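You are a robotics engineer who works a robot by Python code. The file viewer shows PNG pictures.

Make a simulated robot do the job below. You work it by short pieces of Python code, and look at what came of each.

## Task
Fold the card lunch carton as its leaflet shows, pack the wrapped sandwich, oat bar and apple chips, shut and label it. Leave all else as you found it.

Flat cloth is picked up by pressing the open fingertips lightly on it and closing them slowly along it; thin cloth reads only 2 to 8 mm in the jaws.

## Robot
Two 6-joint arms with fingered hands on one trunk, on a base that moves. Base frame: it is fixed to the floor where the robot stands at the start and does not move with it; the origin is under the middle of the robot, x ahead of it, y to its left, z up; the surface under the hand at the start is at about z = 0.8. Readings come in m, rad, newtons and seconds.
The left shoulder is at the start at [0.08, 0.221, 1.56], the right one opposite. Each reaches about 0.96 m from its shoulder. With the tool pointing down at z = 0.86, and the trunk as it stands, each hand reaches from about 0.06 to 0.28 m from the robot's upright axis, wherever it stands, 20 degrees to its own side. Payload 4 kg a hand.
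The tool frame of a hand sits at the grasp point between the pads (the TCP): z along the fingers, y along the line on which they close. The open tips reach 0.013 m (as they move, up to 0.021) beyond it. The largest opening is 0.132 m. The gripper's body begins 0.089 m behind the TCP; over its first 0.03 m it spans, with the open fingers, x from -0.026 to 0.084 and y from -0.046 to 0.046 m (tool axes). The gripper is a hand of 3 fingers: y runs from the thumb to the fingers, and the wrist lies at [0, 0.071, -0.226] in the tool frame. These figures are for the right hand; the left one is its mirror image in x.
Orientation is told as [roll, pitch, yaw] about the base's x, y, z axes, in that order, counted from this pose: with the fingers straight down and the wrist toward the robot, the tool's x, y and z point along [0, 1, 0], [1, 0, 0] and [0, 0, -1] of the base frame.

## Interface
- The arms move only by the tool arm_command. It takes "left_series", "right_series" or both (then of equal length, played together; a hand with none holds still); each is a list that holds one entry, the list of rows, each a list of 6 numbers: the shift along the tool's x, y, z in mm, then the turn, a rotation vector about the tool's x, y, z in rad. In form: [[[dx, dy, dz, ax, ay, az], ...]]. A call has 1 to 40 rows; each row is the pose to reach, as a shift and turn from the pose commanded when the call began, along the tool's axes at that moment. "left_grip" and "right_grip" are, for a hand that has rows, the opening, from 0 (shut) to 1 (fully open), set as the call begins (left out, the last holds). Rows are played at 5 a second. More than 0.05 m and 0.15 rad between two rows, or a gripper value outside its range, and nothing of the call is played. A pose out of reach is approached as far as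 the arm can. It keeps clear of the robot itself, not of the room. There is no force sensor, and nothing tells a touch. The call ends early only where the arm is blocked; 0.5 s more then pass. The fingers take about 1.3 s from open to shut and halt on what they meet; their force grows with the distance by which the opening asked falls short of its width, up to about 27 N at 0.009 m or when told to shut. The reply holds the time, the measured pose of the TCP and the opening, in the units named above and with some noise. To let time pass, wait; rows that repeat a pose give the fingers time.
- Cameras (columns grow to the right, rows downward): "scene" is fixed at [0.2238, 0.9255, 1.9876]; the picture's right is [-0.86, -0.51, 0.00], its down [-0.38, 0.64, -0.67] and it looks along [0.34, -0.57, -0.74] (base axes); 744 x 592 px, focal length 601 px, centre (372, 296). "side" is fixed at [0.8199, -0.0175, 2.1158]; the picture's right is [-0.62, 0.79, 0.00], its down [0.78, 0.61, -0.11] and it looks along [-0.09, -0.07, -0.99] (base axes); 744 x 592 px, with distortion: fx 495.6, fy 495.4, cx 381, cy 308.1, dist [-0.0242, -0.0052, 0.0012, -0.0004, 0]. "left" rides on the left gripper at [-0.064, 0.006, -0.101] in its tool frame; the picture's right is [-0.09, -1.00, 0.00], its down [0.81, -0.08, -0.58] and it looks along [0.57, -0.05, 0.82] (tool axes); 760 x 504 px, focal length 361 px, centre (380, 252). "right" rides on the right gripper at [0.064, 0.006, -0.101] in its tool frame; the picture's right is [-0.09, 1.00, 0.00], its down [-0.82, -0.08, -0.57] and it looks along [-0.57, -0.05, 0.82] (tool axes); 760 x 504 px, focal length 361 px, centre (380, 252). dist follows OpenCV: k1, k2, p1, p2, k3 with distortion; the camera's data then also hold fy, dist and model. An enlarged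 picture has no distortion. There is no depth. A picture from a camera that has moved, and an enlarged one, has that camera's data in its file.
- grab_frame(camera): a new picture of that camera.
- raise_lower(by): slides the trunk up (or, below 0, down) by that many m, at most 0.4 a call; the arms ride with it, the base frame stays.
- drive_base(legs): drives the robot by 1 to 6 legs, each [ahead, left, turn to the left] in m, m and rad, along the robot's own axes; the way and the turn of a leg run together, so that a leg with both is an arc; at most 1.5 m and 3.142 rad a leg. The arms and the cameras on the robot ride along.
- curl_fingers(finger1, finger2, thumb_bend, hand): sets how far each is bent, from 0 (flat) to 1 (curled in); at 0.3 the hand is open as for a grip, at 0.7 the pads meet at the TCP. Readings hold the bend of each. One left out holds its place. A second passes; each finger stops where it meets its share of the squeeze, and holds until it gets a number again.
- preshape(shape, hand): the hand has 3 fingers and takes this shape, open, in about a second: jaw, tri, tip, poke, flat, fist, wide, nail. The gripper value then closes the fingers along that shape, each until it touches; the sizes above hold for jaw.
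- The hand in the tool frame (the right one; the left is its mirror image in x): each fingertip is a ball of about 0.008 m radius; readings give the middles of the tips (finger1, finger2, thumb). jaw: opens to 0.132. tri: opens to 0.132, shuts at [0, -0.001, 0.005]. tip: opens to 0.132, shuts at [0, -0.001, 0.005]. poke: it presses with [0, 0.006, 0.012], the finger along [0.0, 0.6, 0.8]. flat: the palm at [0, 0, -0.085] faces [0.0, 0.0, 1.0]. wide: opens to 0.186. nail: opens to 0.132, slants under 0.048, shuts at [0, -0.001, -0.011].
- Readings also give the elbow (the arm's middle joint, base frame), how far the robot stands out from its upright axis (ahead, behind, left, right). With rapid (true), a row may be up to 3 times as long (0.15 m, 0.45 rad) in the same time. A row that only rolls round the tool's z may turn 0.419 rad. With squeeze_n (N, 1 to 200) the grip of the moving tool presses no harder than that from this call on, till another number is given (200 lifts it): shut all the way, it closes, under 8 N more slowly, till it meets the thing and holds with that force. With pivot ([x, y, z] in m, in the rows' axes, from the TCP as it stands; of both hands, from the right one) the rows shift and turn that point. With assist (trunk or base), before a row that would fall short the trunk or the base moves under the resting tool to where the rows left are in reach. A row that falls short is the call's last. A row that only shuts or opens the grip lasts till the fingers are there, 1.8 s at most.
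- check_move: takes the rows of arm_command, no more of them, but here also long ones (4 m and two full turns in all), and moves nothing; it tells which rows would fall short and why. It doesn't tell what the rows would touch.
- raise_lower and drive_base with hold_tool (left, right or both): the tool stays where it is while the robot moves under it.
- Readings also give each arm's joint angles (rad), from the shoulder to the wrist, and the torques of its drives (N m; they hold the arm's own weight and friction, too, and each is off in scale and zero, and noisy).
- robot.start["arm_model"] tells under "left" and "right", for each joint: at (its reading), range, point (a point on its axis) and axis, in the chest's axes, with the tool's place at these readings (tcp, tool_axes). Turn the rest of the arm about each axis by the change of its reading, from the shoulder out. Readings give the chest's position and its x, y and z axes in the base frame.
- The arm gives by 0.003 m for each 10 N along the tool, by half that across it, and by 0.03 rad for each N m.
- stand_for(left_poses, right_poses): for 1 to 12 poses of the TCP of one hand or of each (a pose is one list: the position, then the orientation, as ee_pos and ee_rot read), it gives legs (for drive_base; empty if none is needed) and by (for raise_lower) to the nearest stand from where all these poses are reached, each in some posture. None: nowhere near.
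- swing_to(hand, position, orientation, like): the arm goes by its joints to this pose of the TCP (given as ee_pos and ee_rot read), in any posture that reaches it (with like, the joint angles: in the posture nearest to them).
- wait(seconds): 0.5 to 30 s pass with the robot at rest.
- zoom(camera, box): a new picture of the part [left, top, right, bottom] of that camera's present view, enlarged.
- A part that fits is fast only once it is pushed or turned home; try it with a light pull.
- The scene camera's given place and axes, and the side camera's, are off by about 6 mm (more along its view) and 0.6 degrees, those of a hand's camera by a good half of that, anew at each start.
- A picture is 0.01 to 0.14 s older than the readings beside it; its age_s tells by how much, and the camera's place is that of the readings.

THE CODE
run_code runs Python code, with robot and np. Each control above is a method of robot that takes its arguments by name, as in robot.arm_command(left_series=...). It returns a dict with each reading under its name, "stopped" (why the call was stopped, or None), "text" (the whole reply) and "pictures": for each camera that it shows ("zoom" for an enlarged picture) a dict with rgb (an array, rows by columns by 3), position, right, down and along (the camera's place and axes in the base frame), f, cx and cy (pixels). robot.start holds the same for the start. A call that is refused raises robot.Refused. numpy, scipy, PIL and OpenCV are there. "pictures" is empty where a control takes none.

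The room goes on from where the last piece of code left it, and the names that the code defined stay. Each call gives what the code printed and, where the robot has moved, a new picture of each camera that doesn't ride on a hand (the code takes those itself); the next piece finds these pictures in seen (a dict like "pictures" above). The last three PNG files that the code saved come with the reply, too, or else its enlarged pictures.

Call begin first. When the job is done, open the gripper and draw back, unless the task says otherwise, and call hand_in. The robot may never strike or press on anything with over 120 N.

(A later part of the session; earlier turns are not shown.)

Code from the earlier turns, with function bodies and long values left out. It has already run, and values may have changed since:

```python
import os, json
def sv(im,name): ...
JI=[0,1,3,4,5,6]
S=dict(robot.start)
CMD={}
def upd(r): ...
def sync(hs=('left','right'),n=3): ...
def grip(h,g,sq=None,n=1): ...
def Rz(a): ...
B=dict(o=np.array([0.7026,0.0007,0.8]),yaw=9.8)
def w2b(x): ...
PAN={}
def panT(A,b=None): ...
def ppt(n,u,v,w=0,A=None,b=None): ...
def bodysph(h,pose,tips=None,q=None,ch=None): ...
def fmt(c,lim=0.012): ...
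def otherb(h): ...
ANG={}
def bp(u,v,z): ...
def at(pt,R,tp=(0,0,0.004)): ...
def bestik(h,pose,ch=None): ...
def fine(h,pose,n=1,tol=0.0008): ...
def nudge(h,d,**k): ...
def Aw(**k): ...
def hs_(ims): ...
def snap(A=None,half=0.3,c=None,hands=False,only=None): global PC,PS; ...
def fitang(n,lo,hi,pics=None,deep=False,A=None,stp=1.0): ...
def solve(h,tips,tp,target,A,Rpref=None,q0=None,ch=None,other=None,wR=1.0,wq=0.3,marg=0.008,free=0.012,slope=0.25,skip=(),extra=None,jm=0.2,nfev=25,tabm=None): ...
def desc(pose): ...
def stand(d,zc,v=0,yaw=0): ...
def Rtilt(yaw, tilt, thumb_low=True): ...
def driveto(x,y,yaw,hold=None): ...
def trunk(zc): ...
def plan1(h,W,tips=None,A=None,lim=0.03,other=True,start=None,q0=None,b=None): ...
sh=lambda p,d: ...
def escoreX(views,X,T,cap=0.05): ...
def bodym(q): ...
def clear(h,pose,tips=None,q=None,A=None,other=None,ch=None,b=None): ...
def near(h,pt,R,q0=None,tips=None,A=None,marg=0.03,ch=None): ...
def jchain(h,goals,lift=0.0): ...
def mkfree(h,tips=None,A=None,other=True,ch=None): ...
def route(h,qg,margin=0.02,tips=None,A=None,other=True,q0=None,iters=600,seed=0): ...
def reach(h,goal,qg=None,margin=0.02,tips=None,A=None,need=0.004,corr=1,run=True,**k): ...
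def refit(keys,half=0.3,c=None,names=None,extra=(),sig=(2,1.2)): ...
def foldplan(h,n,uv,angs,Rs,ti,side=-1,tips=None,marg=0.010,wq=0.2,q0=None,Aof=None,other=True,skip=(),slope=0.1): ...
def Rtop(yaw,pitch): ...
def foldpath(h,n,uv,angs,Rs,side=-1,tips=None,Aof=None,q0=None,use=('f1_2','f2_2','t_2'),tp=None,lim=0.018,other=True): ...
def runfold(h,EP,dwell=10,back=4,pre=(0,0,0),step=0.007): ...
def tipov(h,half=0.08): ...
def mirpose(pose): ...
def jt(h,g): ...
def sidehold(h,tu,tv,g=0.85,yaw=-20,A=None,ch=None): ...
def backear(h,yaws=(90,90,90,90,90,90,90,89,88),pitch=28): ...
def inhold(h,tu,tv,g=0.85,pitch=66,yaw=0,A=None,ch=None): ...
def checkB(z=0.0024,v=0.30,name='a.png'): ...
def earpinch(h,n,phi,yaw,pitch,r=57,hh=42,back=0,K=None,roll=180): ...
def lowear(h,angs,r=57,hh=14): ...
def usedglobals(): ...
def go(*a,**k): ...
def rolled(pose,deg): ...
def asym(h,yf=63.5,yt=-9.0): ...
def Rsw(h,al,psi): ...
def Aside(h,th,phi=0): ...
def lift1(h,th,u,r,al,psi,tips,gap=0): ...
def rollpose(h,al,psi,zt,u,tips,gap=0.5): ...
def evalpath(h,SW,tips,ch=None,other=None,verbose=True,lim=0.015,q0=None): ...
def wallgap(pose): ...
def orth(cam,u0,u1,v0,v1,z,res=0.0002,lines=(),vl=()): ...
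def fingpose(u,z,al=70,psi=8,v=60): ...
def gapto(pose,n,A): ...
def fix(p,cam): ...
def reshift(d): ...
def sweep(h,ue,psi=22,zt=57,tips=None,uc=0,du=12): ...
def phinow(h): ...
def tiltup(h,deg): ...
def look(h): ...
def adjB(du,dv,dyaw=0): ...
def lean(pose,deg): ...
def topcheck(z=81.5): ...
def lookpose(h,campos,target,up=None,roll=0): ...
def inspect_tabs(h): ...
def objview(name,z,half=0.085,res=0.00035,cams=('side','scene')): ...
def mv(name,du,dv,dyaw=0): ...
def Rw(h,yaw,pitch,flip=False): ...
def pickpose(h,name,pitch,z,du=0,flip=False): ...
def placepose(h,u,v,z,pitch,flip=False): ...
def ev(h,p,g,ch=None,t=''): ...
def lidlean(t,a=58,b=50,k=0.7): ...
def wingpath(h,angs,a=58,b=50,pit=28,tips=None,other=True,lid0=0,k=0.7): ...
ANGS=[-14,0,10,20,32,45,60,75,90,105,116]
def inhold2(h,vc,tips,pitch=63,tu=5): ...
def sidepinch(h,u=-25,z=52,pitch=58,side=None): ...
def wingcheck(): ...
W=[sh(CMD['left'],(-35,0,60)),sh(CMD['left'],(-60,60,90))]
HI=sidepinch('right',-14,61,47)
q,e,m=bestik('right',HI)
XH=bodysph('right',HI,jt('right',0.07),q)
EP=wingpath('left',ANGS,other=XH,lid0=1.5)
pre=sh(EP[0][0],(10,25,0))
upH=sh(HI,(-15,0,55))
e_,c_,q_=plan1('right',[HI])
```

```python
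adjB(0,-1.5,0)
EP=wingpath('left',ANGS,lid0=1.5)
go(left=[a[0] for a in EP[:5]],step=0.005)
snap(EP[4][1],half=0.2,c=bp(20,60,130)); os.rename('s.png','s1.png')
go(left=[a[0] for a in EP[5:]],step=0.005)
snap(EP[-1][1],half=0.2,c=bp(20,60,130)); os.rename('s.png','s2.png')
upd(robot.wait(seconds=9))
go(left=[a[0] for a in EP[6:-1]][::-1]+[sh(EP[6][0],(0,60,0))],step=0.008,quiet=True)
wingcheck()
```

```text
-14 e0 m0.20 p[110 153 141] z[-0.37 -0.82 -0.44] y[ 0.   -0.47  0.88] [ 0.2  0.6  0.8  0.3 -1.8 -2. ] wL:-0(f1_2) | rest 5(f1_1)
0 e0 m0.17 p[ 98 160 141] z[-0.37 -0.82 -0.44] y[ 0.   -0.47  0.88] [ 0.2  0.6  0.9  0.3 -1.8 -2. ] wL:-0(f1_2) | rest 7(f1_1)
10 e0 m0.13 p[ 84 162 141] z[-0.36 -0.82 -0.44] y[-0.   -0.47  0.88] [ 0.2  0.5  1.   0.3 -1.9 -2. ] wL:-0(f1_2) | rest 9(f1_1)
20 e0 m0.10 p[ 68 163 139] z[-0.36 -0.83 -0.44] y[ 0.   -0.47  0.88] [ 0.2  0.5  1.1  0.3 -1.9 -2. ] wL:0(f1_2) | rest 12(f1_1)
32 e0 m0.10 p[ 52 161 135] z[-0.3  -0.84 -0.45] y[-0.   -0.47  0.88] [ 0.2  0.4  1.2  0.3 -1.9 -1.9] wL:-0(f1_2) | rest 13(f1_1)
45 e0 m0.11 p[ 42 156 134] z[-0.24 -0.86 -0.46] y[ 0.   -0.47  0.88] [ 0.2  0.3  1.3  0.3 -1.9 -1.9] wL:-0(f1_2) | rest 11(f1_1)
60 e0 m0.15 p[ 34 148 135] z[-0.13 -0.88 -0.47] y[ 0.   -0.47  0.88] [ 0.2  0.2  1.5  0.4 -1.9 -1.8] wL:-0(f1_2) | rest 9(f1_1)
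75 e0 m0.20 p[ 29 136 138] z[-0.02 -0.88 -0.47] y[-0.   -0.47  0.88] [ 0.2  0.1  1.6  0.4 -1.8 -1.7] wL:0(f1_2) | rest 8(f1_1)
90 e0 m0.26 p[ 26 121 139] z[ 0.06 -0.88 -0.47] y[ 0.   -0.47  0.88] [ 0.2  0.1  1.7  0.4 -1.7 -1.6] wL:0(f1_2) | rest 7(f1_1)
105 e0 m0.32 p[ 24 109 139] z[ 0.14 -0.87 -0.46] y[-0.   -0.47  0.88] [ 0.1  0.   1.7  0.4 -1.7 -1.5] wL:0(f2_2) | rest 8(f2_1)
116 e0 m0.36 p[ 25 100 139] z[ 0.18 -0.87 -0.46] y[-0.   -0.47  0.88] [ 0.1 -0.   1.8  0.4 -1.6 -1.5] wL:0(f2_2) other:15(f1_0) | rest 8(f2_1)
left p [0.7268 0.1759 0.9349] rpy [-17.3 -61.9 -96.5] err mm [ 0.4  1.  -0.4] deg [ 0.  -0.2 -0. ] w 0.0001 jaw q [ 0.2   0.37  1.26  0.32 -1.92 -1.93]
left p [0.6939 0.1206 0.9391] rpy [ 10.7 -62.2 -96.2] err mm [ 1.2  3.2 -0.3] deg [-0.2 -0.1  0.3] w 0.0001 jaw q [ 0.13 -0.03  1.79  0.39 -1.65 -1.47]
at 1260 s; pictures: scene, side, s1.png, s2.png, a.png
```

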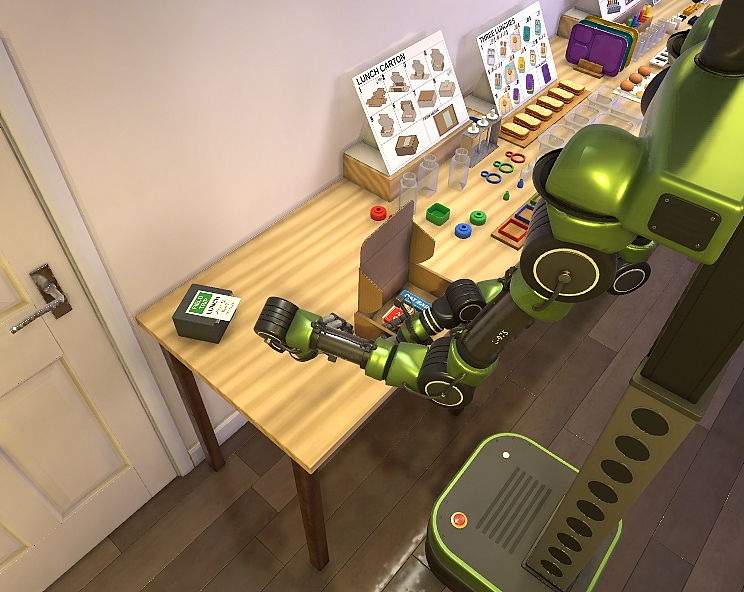

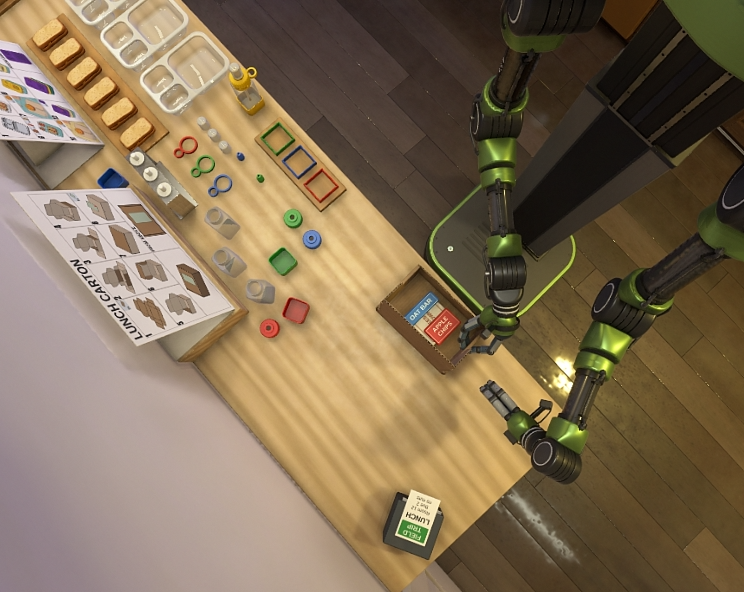

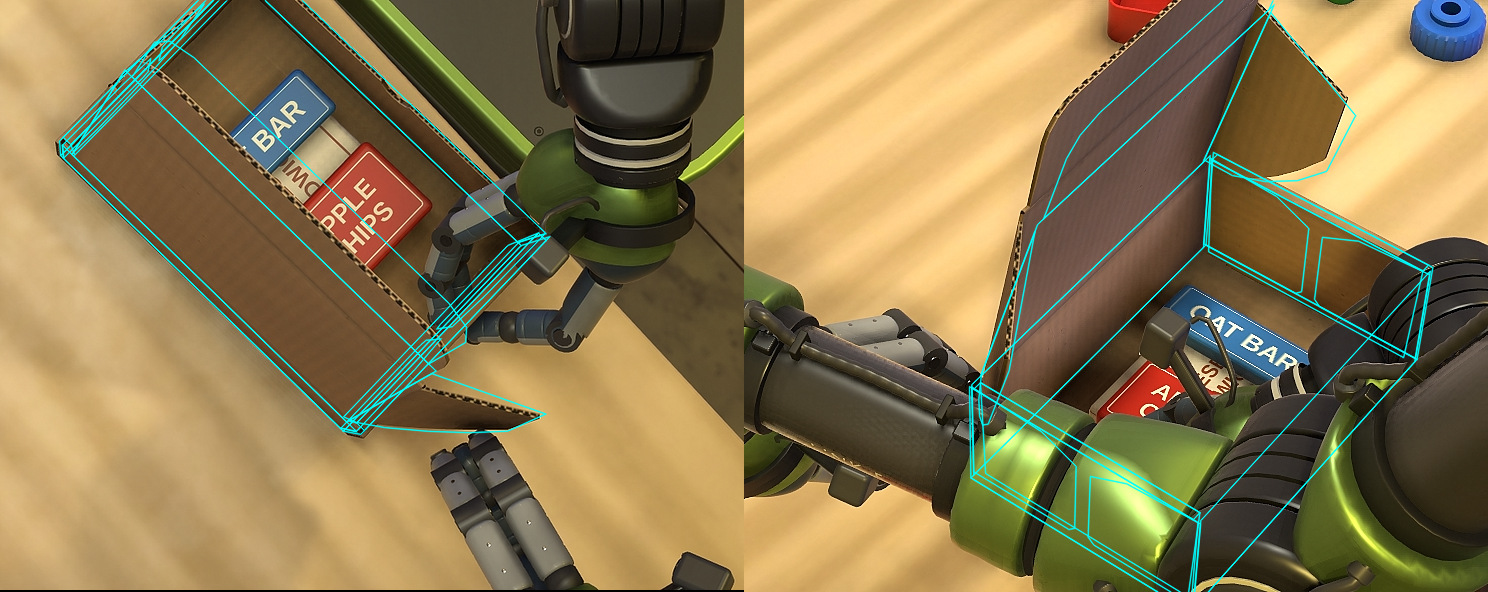

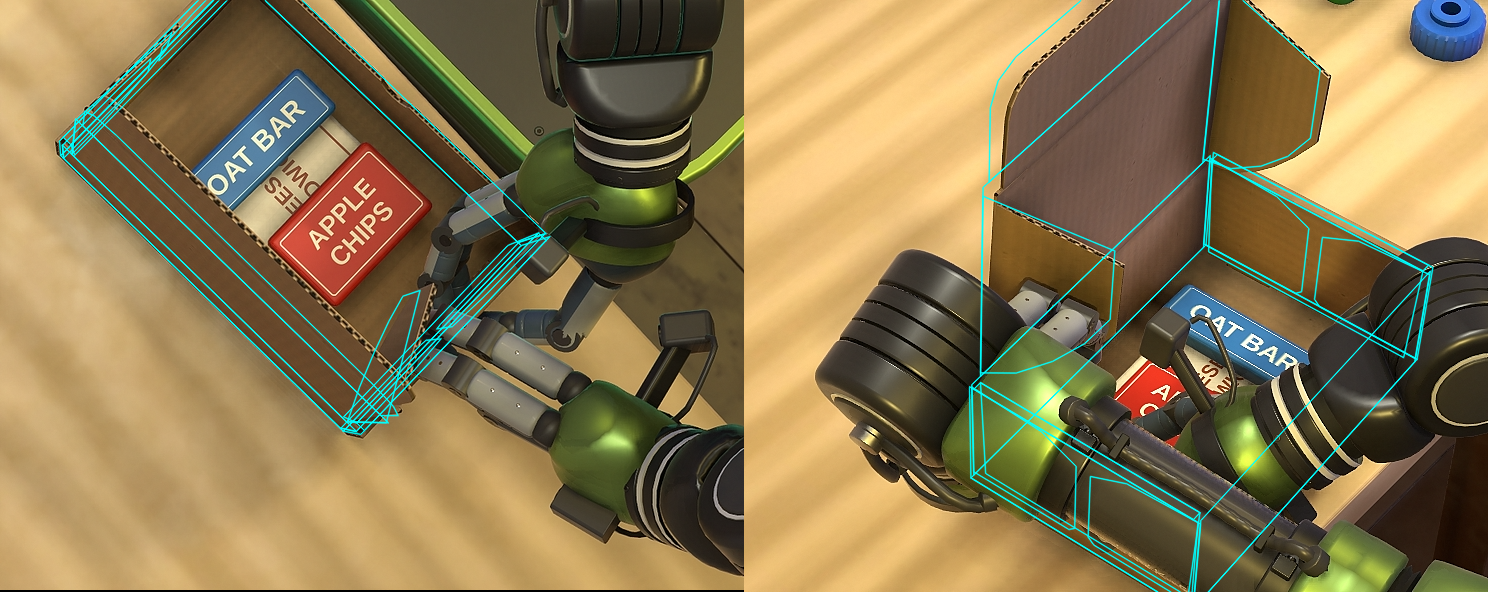

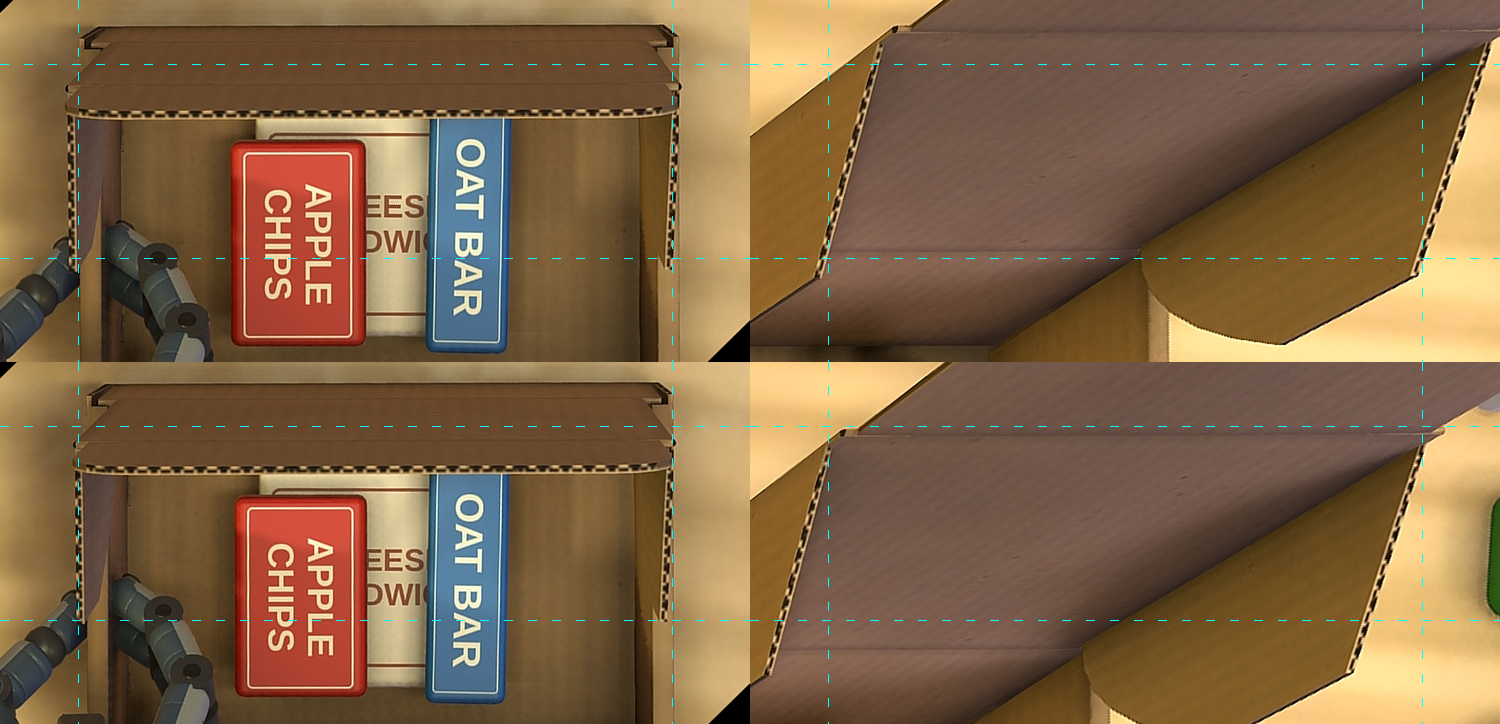

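```python
import inspect
print(desc(CMD['left']), S['left_fingertips'])
EP=wingpath('left',[60,75,90,105,116,121],lid0=2)
print(plan1('left',[EP[0][0]],None,Aw(wL=88,lid=3)))
print(plan1('left',[EP[2][0]],None,Aw(wL=88,lid=3)))
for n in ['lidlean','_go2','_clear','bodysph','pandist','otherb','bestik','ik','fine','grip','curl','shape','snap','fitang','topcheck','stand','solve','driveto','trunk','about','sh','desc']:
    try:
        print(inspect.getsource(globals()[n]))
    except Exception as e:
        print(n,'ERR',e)
```

```text
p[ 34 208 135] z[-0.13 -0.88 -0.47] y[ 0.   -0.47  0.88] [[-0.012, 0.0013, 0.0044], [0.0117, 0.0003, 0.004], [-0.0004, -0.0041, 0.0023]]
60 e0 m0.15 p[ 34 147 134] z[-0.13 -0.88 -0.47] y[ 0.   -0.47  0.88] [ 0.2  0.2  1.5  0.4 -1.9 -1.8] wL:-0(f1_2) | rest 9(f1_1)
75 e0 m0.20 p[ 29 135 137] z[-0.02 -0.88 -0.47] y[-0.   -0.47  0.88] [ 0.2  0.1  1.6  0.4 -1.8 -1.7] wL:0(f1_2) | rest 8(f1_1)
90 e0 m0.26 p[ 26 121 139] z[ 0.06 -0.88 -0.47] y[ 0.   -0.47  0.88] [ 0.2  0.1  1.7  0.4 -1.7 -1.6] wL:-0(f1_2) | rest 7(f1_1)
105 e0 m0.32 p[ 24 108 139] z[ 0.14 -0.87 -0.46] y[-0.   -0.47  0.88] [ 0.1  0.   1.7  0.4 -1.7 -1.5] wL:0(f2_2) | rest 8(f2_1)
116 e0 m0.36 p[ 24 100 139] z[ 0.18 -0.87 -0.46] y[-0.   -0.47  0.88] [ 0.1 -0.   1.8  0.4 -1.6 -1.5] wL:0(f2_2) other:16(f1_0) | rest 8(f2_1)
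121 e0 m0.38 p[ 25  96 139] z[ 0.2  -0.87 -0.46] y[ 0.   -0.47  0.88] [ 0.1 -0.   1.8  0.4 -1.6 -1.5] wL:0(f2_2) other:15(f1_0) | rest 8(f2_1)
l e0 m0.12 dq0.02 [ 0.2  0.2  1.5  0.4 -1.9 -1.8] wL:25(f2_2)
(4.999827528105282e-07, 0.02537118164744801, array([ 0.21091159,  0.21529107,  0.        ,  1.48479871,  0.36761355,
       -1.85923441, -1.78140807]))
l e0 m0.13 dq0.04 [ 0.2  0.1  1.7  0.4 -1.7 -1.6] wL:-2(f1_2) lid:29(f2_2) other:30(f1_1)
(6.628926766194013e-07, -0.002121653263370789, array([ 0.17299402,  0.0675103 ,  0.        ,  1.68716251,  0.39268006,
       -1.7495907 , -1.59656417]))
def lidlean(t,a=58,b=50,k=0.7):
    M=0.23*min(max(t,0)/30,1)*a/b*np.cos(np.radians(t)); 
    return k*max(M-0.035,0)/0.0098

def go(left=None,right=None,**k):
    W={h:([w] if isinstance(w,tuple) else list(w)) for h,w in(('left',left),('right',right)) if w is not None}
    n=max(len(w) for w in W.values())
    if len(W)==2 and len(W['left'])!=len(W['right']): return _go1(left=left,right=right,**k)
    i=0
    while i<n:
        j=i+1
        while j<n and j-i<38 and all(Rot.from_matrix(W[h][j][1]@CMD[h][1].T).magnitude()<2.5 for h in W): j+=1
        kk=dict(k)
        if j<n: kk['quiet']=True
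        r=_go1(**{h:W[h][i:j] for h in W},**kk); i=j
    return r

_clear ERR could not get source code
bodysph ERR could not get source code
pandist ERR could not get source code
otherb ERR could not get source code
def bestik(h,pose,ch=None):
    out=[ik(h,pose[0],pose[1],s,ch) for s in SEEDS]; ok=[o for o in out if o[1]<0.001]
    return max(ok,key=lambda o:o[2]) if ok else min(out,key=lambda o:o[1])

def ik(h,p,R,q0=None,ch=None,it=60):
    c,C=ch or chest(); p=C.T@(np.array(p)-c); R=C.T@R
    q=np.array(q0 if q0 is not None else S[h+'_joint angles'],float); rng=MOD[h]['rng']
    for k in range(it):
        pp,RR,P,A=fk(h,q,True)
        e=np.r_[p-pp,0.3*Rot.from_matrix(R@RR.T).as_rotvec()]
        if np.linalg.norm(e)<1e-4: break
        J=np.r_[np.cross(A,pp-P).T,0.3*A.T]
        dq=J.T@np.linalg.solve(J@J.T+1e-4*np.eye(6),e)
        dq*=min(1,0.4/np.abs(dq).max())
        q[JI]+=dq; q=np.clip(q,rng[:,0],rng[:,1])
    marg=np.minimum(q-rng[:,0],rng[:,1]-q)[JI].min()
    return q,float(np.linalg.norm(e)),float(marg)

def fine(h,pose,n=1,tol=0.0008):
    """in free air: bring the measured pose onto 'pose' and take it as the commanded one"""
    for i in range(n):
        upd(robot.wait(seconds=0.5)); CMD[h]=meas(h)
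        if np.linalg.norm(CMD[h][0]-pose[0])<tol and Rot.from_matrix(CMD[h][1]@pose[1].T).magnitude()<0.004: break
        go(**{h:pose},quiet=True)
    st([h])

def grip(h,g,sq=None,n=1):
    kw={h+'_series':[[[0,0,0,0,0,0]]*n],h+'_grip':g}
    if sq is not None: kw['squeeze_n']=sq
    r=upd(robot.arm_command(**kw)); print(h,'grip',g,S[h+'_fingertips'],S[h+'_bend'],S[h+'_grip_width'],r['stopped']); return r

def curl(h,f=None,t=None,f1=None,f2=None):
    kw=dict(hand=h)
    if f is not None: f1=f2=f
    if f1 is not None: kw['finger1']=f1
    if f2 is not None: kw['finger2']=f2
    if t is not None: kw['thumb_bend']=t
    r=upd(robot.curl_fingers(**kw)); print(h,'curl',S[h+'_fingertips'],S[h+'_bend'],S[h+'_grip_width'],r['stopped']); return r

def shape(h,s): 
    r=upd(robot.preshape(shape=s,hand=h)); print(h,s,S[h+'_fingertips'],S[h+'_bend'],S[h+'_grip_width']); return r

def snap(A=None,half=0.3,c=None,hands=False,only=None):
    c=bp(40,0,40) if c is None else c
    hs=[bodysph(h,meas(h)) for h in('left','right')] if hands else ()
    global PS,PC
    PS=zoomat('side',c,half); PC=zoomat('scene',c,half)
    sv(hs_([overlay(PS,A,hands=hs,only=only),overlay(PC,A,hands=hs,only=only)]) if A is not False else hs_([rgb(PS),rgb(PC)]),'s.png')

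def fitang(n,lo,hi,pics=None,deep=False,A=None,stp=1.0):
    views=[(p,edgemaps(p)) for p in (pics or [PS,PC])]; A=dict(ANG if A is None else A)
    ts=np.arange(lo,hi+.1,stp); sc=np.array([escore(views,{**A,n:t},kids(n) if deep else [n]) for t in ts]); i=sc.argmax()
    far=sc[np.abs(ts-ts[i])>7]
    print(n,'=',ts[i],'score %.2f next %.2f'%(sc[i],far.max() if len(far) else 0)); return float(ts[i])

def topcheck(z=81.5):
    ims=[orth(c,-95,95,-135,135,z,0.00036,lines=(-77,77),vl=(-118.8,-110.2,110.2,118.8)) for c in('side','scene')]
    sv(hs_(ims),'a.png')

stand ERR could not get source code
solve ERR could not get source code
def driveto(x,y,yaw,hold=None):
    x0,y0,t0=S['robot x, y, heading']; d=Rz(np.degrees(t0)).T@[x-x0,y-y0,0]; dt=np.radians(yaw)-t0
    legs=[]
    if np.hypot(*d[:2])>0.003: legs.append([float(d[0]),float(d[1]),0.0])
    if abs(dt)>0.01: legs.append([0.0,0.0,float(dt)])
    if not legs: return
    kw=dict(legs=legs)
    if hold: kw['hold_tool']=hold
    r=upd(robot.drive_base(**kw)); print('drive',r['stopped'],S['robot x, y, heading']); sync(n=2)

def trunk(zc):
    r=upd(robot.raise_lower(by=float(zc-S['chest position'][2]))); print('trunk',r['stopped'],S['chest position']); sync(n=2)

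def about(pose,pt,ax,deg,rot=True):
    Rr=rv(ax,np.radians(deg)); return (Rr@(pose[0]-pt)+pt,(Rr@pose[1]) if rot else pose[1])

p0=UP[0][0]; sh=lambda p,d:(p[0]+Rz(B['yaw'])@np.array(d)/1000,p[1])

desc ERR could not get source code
at 1260 s; pictures: none, as the robot has not moved
```

```python
go(left=[EP[0][0],EP[1][0],EP[2][0]],step=0.015)
go(left=[e[0] for e in EP[3:]],step=0.004)
upd(robot.wait(seconds=9))
go(left=[e[0] for e in EP[::-1][1:]],step=0.008)
go(left=sh(EP[0][0],(0,60,0)))
upd(robot.wait(seconds=2))
wingcheck()
snap(Aw(wL=92,lid=3),half=0.2,c=bp(30,0,110))
for n,lo,hi in(('lid',-8,12),('wL',80,105),('wR',80,105),('tuck',-10,10)): fitang(n,lo,hi,A=Aw(wL=92,lid=3))
```

```text
left p [0.6952 0.1369 0.9375] rpy [  4.  -61.9 -96.6] err mm [-0.9 -0.8 -1.6] deg [ 0.  -0.2 -0. ] w 0.0001 jaw q [ 0.17  0.06  1.7   0.39 -1.74 -1.6 ]
left p [0.6938 0.115  0.9395] rpy [ 11.4 -62.2 -96.2] err mm [1.  1.8 0.4] deg [-0.2 -0.   0.1] w 0.0001 jaw q [ 0.11 -0.03  1.8   0.39 -1.63 -1.45]
left p [0.7079 0.1639 0.9335] rpy [ -6.9 -62.1 -96.5] err mm [ 0.9  0.7 -1. ] deg [-0.1 -0.2  0.2] w 0.0001 jaw q [ 0.21  0.2   1.5   0.37 -1.86 -1.78]
left p [0.7135 0.2224 0.9365] rpy [ -7.  -62.2 -96.4] err mm [-0.  -0.5  2. ] deg [-0.2 -0.2  0.2] w 0.0001 jaw q [ 0.34  0.24  1.46  0.35 -1.9  -1.9 ]
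lid = 1.0 score 5.71 next 2.27
wL = 96.0 score 4.28 next 2.93
wR = 96.0 score 4.42 next 4.13
tuck = -4.0 score 5.50 next 3.20
at 1279 s; pictures: scene, side, a.png, s.png
```

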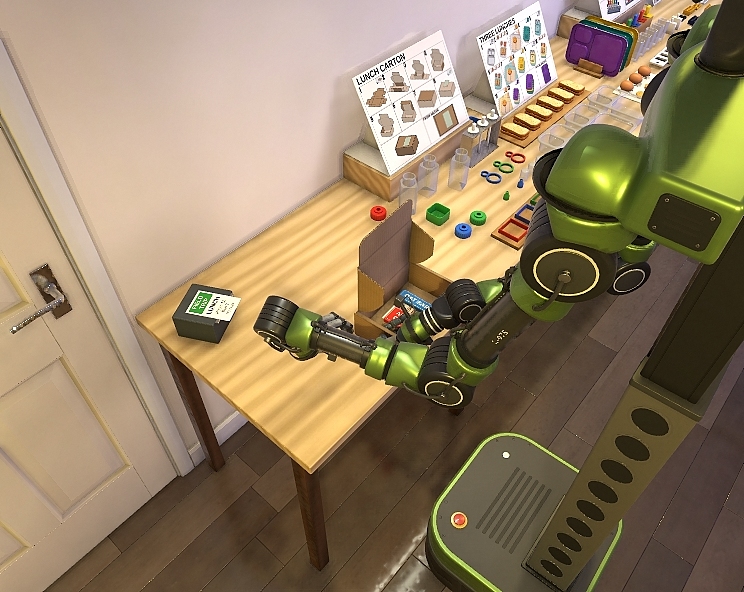

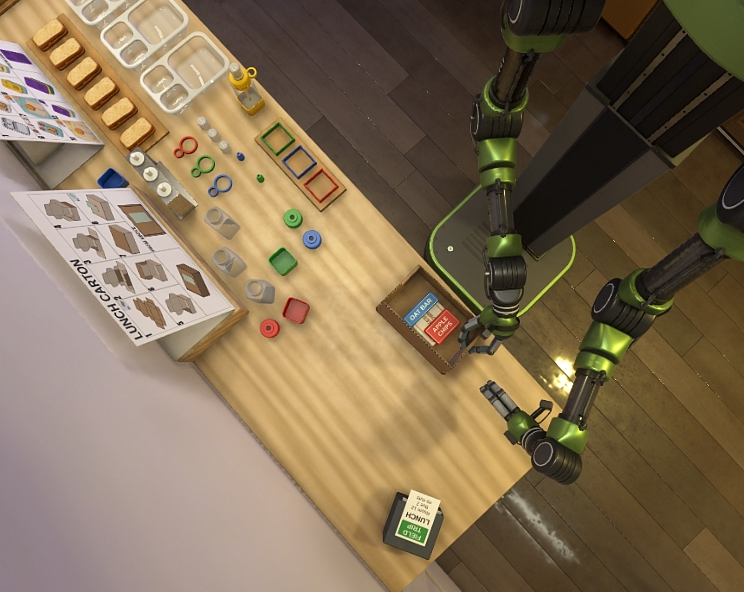

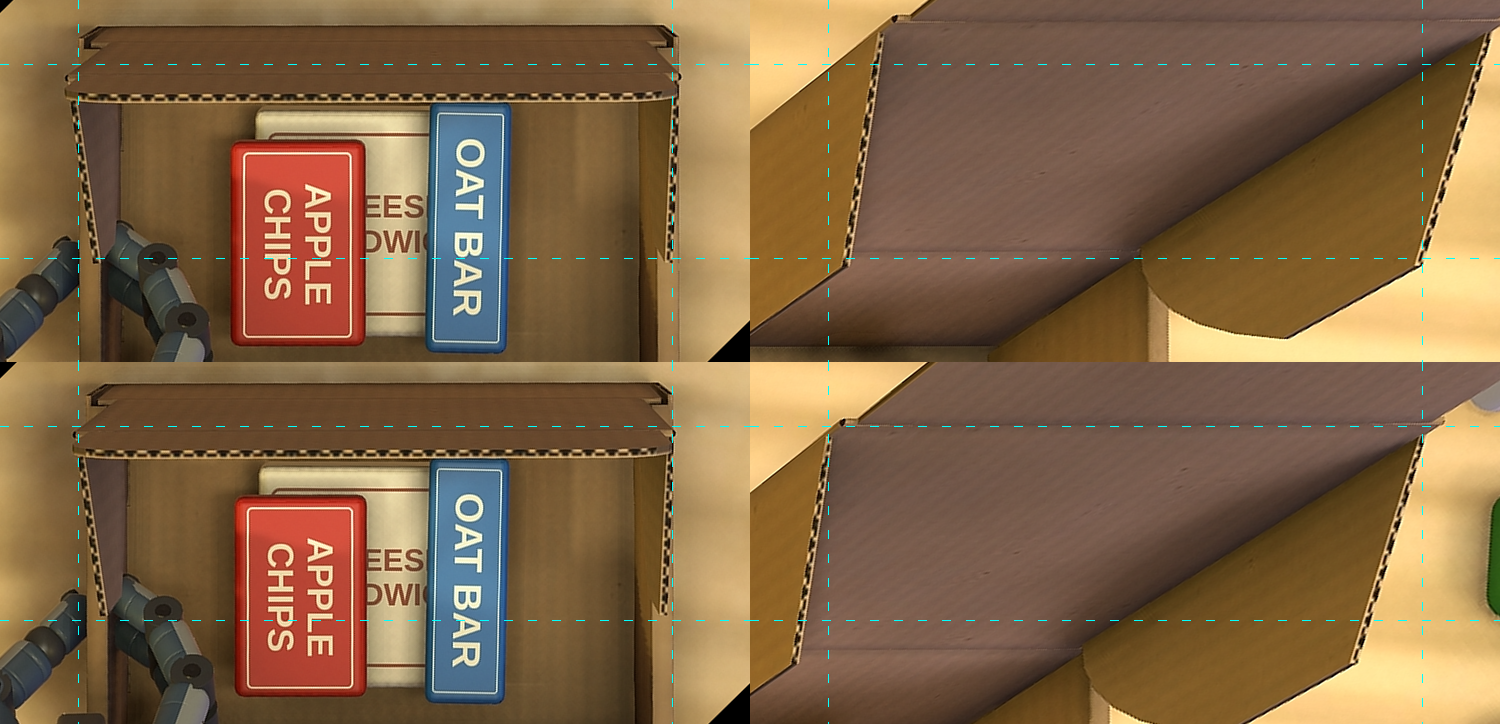

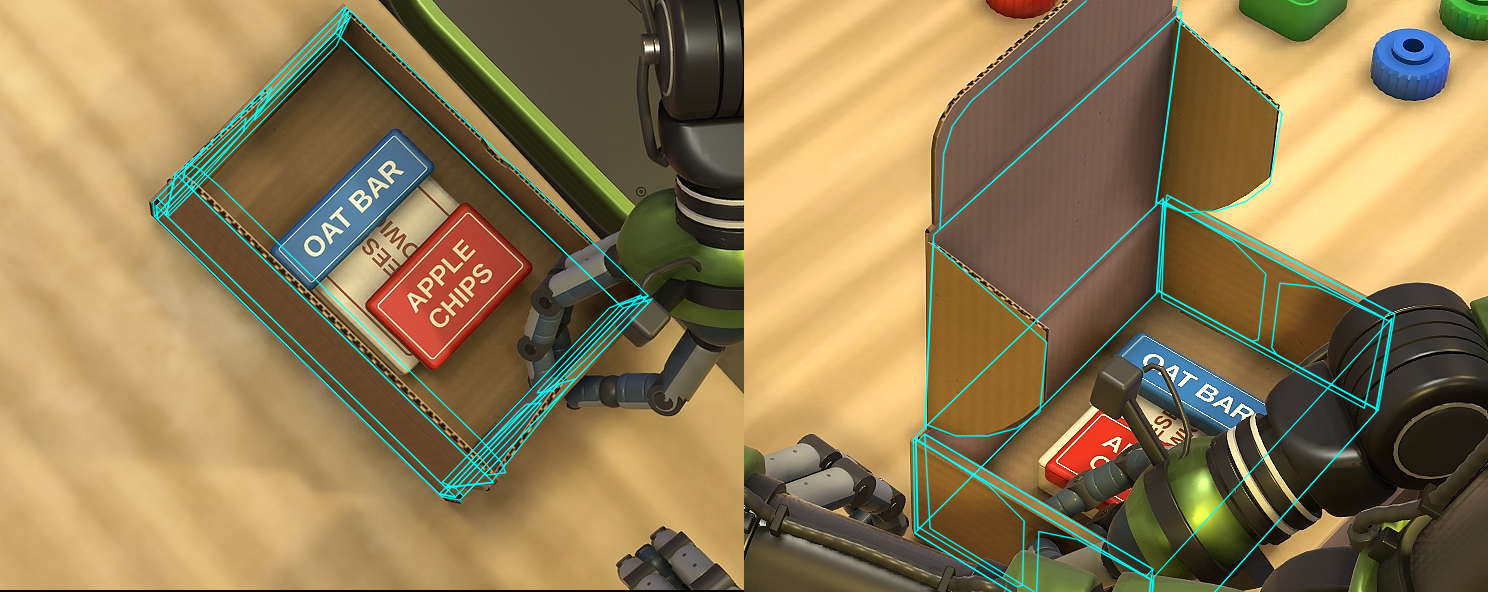

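```python
ANG.update(wL=94.5,wR=92,lid=2,tuck=0)
print(robot.start['chest position'],S['chest position'],[k for k in S if 'trunk' in k or 'lift' in k or 'height' in k])
print(robot.start['text'][:1500])
Tt=panT(ANG)
for n in('lid','tuck'):
    Rp,t=Tt[n]; print(n,PAN[n] if n in PAN else None)
HG=np.array([77,0,80.])
print(np.round(w2b(ppt('lid',156,0,ANG) if True else 0)*1000,1) if False else '')
for uu in(156,305.5,377.5):
    Rp,t=Tt['tuck' if uu>200 else 'lid']; print(uu,np.round(w2b(Rp@np.array([uu,0,0])/1000+t)*1000,1),np.round(Rp[:,2],2))
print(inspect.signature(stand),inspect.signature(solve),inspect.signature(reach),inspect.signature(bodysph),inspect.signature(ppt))
o=otherb('left'); print(type(o),len(o),[np.shape(x) for x in o])
X,r,l=bodysph('right',(np.zeros(3),np.eye(3)),jt('right',0.33))
for n in sorted(set(l)):
    k=np.array(l)==n; print(n,k.sum(),np.round(X[k][0]*1000),np.round(X[k][-1]*1000),np.round(r[k].max()*1000))
```

```text
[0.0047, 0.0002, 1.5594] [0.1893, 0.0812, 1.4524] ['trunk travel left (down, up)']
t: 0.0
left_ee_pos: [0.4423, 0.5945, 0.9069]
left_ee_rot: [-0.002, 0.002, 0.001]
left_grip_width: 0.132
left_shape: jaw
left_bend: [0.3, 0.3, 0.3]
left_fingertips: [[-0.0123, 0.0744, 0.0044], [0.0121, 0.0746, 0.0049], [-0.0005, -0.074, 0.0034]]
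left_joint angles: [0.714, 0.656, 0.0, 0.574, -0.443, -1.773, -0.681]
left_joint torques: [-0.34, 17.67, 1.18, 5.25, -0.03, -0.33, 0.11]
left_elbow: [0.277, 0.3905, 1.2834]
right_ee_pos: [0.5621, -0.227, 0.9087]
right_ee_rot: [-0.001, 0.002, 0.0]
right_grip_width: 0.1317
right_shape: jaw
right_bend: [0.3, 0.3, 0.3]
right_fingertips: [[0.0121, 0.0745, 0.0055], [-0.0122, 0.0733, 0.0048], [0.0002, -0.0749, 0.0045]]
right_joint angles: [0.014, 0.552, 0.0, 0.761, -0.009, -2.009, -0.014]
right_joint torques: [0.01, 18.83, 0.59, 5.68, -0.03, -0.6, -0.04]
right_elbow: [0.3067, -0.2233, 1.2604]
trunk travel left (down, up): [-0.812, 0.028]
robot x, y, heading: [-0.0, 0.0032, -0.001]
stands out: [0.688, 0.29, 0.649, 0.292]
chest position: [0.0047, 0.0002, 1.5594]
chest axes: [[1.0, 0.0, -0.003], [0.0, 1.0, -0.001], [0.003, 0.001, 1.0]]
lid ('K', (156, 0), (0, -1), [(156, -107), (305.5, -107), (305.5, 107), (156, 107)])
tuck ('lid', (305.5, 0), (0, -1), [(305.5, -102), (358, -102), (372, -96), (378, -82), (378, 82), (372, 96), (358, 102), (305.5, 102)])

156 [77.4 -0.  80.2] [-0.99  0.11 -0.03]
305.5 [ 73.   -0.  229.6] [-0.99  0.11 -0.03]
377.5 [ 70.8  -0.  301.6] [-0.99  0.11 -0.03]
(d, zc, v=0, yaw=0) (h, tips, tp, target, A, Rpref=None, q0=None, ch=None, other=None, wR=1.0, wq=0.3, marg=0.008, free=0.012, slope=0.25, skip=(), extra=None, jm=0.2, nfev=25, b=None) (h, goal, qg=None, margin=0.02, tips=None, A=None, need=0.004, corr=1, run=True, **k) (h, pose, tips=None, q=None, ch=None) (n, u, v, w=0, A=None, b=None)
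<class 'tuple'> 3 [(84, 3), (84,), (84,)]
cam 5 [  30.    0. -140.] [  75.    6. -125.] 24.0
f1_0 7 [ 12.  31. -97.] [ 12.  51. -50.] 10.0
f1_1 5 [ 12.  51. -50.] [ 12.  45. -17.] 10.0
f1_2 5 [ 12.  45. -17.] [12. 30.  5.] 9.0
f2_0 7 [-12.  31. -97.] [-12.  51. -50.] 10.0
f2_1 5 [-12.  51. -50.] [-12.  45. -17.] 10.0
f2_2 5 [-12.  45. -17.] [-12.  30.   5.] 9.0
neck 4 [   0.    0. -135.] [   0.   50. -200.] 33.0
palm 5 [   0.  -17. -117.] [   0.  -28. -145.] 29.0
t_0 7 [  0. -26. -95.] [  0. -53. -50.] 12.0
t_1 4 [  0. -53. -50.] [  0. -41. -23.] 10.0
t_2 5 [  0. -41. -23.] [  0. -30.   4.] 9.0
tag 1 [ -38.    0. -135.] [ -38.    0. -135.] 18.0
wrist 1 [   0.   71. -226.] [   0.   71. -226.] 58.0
at 1279 s; pictures: none, as the robot has not moved
```

```python
HU,HZ,LL=77.4,80.2,149.5
def tk(lam,t,r,off=0):
    """point on tuck r from crease, off along outward normal; blank (u,z) mm"""
    a=np.radians(lam); c=np.radians(lam+t)
    return np.array([HU-LL*np.sin(a)-r*np.sin(c)+off*np.cos(c), HZ+LL*np.cos(a)+r*np.cos(c)+off*np.sin(c)])
def ld(lam,s,off=0):
    a=np.radians(lam); return np.array([HU-(LL-s)*np.sin(a)+off*np.cos(a),HZ+(LL-s)*np.cos(a)+off*np.sin(a)])
def tuckpinch(lam,t,lead,r=58,v=-20):
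    q=tk(lam,t,r); return at(bp(q[0],v,q[1]),Rtilt(0,lam+t+lead),(0,0,0.0045))
PF=[(2,0,25),(0,10,25),(-2,20,25),(-4,30,22),(-5,45,12),(-5,60,2),(-5,75,-5),(-5,90,-10),(-5,103,-12)]
def cappose(lam,t=104,r=45,s=25,v=0):
    f=ld(lam,s,9.2); th=tk(lam,t,r,9.2); d=f-th; tilt=np.degrees(np.arctan2(d[1],d[0])); m=(f+th)/2
    return at(bp(m[0],v,m[1]),Rtilt(0,tilt),(0,0,0.005)),np.linalg.norm(d),tilt
for d in(0.47,0.54,0.60):
  for zc in(1.45,1.58):
    for v in (0.06,):
        ch=stand(d,zc,v); out=[]
        for x in PF[::2]:
            q,e,m=bestik('right',tuckpinch(*x),ch); out.append('%.0f/%.2f/%.0f'%(e*1000,m,bodym(q)*1000))
        o2=[]
        for lam in(15,25,40,55,68):
            q,e,m=bestik('right',cappose(lam)[0],ch); o2.append('%.0f/%.2f/%.0f'%(e*1000,m,bodym(q)*1000))
        q,e,m=bestik('left',sidepinch('left',-30,61,47,side=1),ch)
        print(d,zc,v,'PF',out,'CAP',o2,'L %.0f/%.2f'%(e*1000,m))
print(w2b(np.r_[S['robot x, y, heading'][:2],0.8]), stand(0.47,1.45,0.06)[0], S['trunk travel left (down, up)'])
```

```text
0.47 1.45 0.06 PF ['269/0.00/308', '123/0.00/270', '31/0.00/238', '0/0.31/195', '0/0.46/166'] CAP ['330/0.00/332', '303/0.00/297', '189/0.00/255', '36/0.00/217', '0/0.26/195'] L 0/0.66
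0.47 1.58 0.06 PF ['78/0.00/260', '0/0.10/221', '0/0.32/196', '0/0.63/172', '0/0.83/178'] CAP ['152/0.00/328', '117/0.00/284', '19/0.00/236', '0/0.29/205', '0/0.64/201'] L 0/0.87
0.54 1.45 0.06 PF ['205/0.00/340', '89/0.00/297', '11/0.00/265', '0/0.33/218', '0/0.60/179'] CAP ['266/0.00/388', '253/0.00/342', '164/0.00/288', '33/0.00/242', '0/0.25/210'] L 0/0.79
0.54 1.58 0.06 PF ['46/0.00/300', '0/0.14/256', '0/0.34/228', '0/0.70/196', '0/0.99/189'] CAP ['62/0.00/407', '75/0.00/336', '5/0.00/273', '0/0.29/232', '0/0.63/214'] L 0/1.04
0.6 1.45 0.06 PF ['146/0.00/374', '53/0.00/326', '0/0.03/292', '0/0.36/244', '0/0.74/202'] CAP ['154/0.00/461', '188/0.00/388', '130/0.00/322', '19/0.00/269', '0/0.26/233'] L 0/0.94
0.6 1.58 0.06 PF ['7/0.00/342', '0/0.20/291', '0/0.39/260', '0/0.73/224', '0/1.13/212'] CAP ['31/0.00/425', '3/0.00/404', '0/0.06/314', '0/0.32/262', '0/0.65/237'] L 0/1.05
[-0.47392134  0.00957707  0.        ] [0.19668357 0.13109706 1.45      ] [-0.706, 0.134]
at 1279 s; pictures: none, as the robot has not moved
```

```python
def Robl(tilt,psi):
    # psi>0: hand points partly toward +v (comes from the right)
    R=Rtilt(0,tilt); z=R[:,2]*np.cos(np.radians(psi))+Rz(B['yaw'])@np.array([0,1,0])*np.sin(np.radians(psi))
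    return np.column_stack([np.cross(R[:,1],z),R[:,1],z])
def tuckpinch(lam,t,lead,r=58,v=-30,psi=0):
    q=tk(lam,t,r); return at(bp(q[0],v,q[1]),Robl(lam+t+lead,psi),(0,0,0.0045))
def cappose(lam,t=104,r=45,s=25,v=0,psi=0):
    f=ld(lam,s,9.2); th=tk(lam,t,r,9.2); d=f-th; tilt=np.degrees(np.arctan2(d[1],d[0])); m=(f+th)/2
    return at(bp(m[0],v,m[1]),Robl(tilt,psi),(0,0,0.005)),np.linalg.norm(d),tilt
for d,zc,v in((0.47,1.58,0.01),(0.55,1.58,0.01),(0.55,1.58,-0.08),(0.6,1.58,-0.08)):
    ch=stand(d,zc,v)
    for psi in(0,20,35,50):
        out=[]
        for x in PF[::2]:
            q,e,m=bestik('right',tuckpinch(*x,psi=psi),ch); out.append('%.0f/%.2f'%(e*1000,m))
        o2=[]
        for lam in(15,25,40,55,68):
            q,e,m=bestik('right',cappose(lam,psi=psi)[0],ch); o2.append('%.0f/%.2f'%(e*1000,m))
        print(d,zc,v,psi,'PF',' '.join(out),' CAP',' '.join(o2))
    q,e,m=bestik('left',sidepinch('left',-30,61,47,side=1),ch); print('   L %.0f/%.2f'%(e*1000,m))
```

```text
0.47 1.58 0.01 0 PF 68/0.00 0/0.10 0/0.31 0/0.66 0/0.90  CAP 120/0.00 93/0.00 7/0.00 0/0.30 0/0.62
0.47 1.58 0.01 20 PF 41/0.00 0/0.18 0/0.40 0/0.63 0/0.82  CAP 102/0.00 68/0.00 0/0.06 0/0.40 0/0.77
0.47 1.58 0.01 35 PF 28/0.00 0/0.18 0/0.39 0/0.69 0/0.84  CAP 83/0.00 50/0.00 0/0.09 0/0.41 0/0.76
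0.47 1.58 0.01 50 PF 24/0.00 0/0.15 0/0.31 0/0.60 0/0.93  CAP 66/0.00 38/0.00 0/0.09 0/0.36 0/0.64
   L 0/0.84
0.55 1.58 0.01 0 PF 30/0.00 0/0.16 0/0.35 0/0.69 0/1.06  CAP 8/0.00 40/0.00 0/0.03 0/0.32 0/0.63
0.55 1.58 0.01 20 PF 12/0.00 0/0.21 0/0.41 0/0.78 0/1.01  CAP 11/0.00 30/0.00 0/0.09 0/0.39 0/0.73
0.55 1.58 0.01 35 PF 0/0.00 0/0.22 0/0.40 0/0.73 0/1.04  CAP 0/0.02 15/0.00 0/0.12 0/0.40 0/0.72
0.55 1.58 0.01 50 PF 0/0.02 0/0.20 0/0.35 0/0.61 0/1.05  CAP 13/0.00 0/0.01 0/0.13 0/0.37 0/0.63
   L 0/1.03
0.55 1.58 -0.08 0 PF 0/0.00 0/0.21 0/0.37 0/0.67 0/1.10  CAP 31/0.00 0/0.09 0/0.14 0/0.38 0/0.65
0.55 1.58 -0.08 20 PF 0/0.06 0/0.29 0/0.47 0/0.81 0/1.11  CAP 16/0.00 0/0.07 0/0.20 0/0.47 0/0.79
0.55 1.58 -0.08 35 PF 0/0.11 0/0.32 0/0.49 0/0.82 0/1.11  CAP 13/0.06 0/0.10 0/0.24 0/0.51 0/0.82
0.55 1.58 -0.08 50 PF 0/0.14 0/0.32 0/0.47 0/0.74 0/1.18  CAP 26/0.06 0/0.16 0/0.27 0/0.51 0/0.78
   L 0/1.03
0.6 1.58 -0.08 0 PF 0/0.11 0/0.28 0/0.43 0/0.72 0/1.14  CAP 67/0.00 28/0.08 0/0.23 0/0.43 0/0.70
0.6 1.58 -0.08 20 PF 0/0.14 0/0.34 0/0.51 0/0.83 0/1.23  CAP 58/0.15 8/0.21 0/0.26 0/0.50 0/0.80
0.6 1.58 -0.08 35 PF 0/0.18 0/0.37 0/0.53 0/0.83 0/1.24  CAP 55/0.02 10/0.00 0/0.30 0/0.53 0/0.83
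0.6 1.58 -0.08 50 PF 0/0.22 0/0.37 0/0.50 0/0.76 0/1.13  CAP 62/0.01 24/0.16 0/0.34 0/0.54 0/0.80
   L 0/1.09
at 1279 s; pictures: none, as the robot has not moved
```

```python
nudge('right',[0,0,1.5]); grip('right',0.3); sync('right',1)
W1=[sh(CMD['right'],(-35,0,60))]; W1.append(sh(W1[0],(-70,-120,70)))
e,c,q=plan1('right',W1,jt('right',0.3))
if c>-0.003: go(right=W1,step=0.02)
print(desc(CMD['right']),desc(CMD['left']))
topcheck()
```

```text
right p [0.6522 0.1377 0.8642] rpy [ 42.9   0.2 -96.1] err mm [-0.5  0.2  0.5] deg [0.2 0.1 0.1] w 0.0056 jaw q [-0.87 -0.09  1.64  0.07 -0.57  2.1 ]
right grip 0.3 [[0.0119, 0.0268, 0.0051], [-0.012, 0.028, 0.0043], [-0.0003, -0.0289, 0.0039]] [0.58, 0.58, 0.58] 0.0399 None
r e0 m0.22 dq0.04 [-0.9 -0.5  2.3  0.1 -0.8  2.1] F:10(f2_1) iL:13(f2_2) pL:13(f2_2) eFL:16(f2_2) SL:18(t_2) eKL:24(f1_2) chips:28(f2_2)
right p [0.533  0.0316 0.9906] rpy [ 42.9   0.2 -96.1] err mm [-1.5  0.9 -1.7] deg [ 0.  0. -0.] w 0.0389 jaw q [-0.89 -0.53  2.35  0.04 -0.84  2.14]
p[-123   -3  192] z[ 0.68  0.   -0.73] y[ 0. -1. -0.] p[ 34 207 134] z[-0.13 -0.88 -0.47] y[ 0.   -0.47  0.88]
at 1284 s; pictures: scene, side, a.png
```

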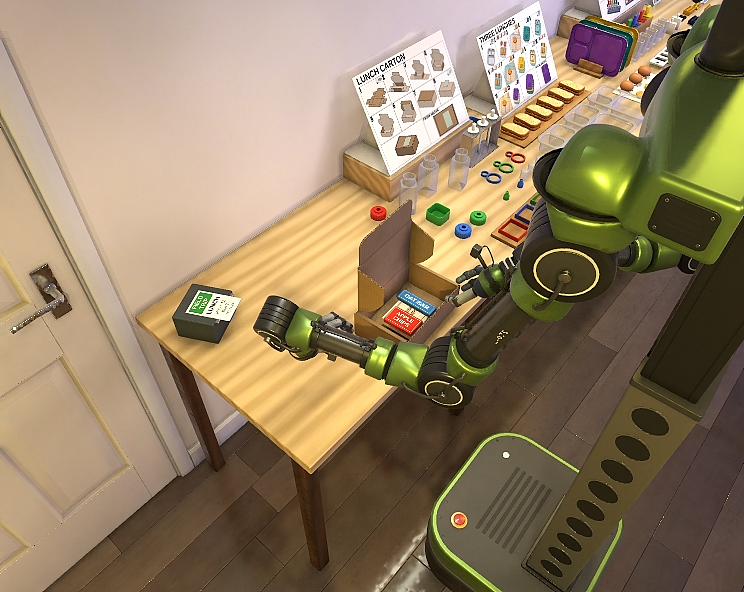

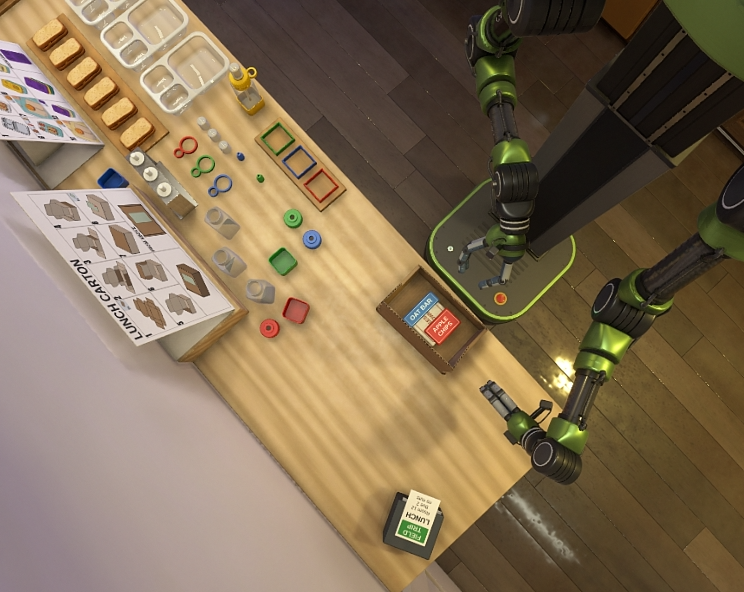

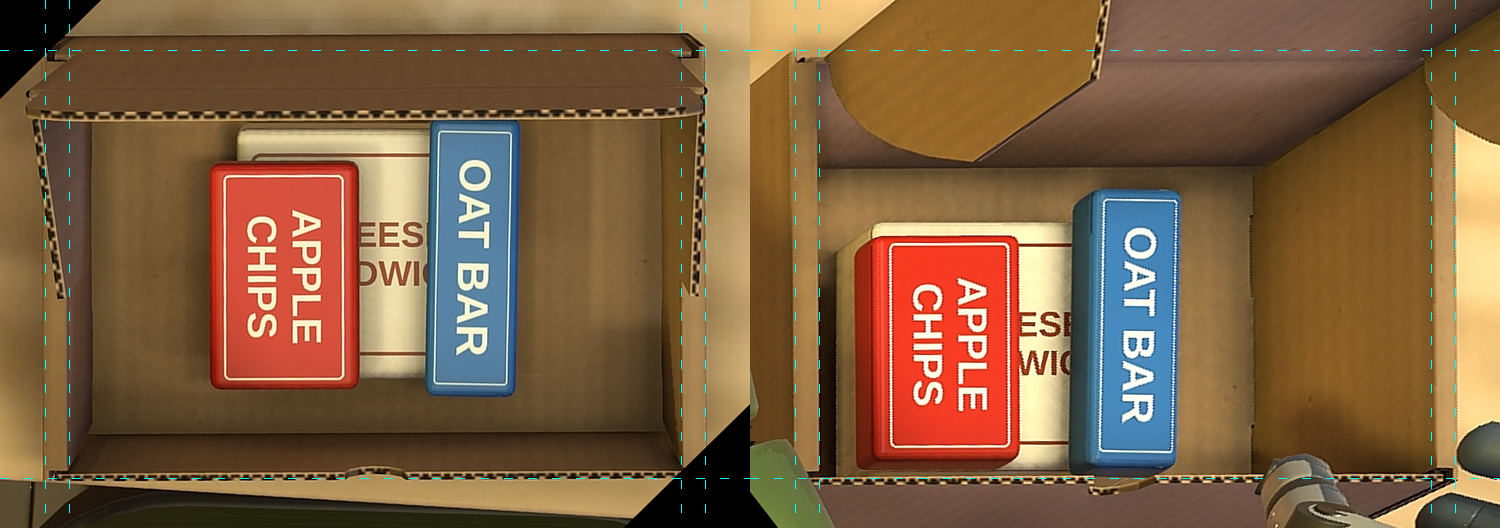

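```python
trunk(1.578)
pA=bp(-570,9,0); pB=bp(-570,-85,0)
driveto(pA[0],pA[1],B['yaw']); driveto(pB[0],pB[1],B['yaw'])
print(desc(CMD['right']),desc(CMD['left']),S['chest position'])
grip('left',0.3,200)
sv(hs_([tipov('left',0.08),tipov('right',0.08)]),'a.png')
```

```text
trunk None [0.1894, 0.0803, 1.5778]
drive None [0.0903, 0.0894, -0.109]
drive None [0.0857, -0.0009, -0.104]
p[-218  -83  316] z[ 0.68  0.02 -0.73] y[ 0.03 -1.   -0.  ] p[-68 131 262] z[-0.1  -0.88 -0.46] y[ 0.01 -0.47  0.88] [0.0847, -0.0002, 1.5774]
left grip 0.3 [[-0.0124, 0.0285, 0.0048], [0.0118, 0.0279, 0.005], [-0.0005, -0.029, 0.0043]] [0.58, 0.58, 0.58] 0.0393 None
at 1295 s; pictures: scene, side
```

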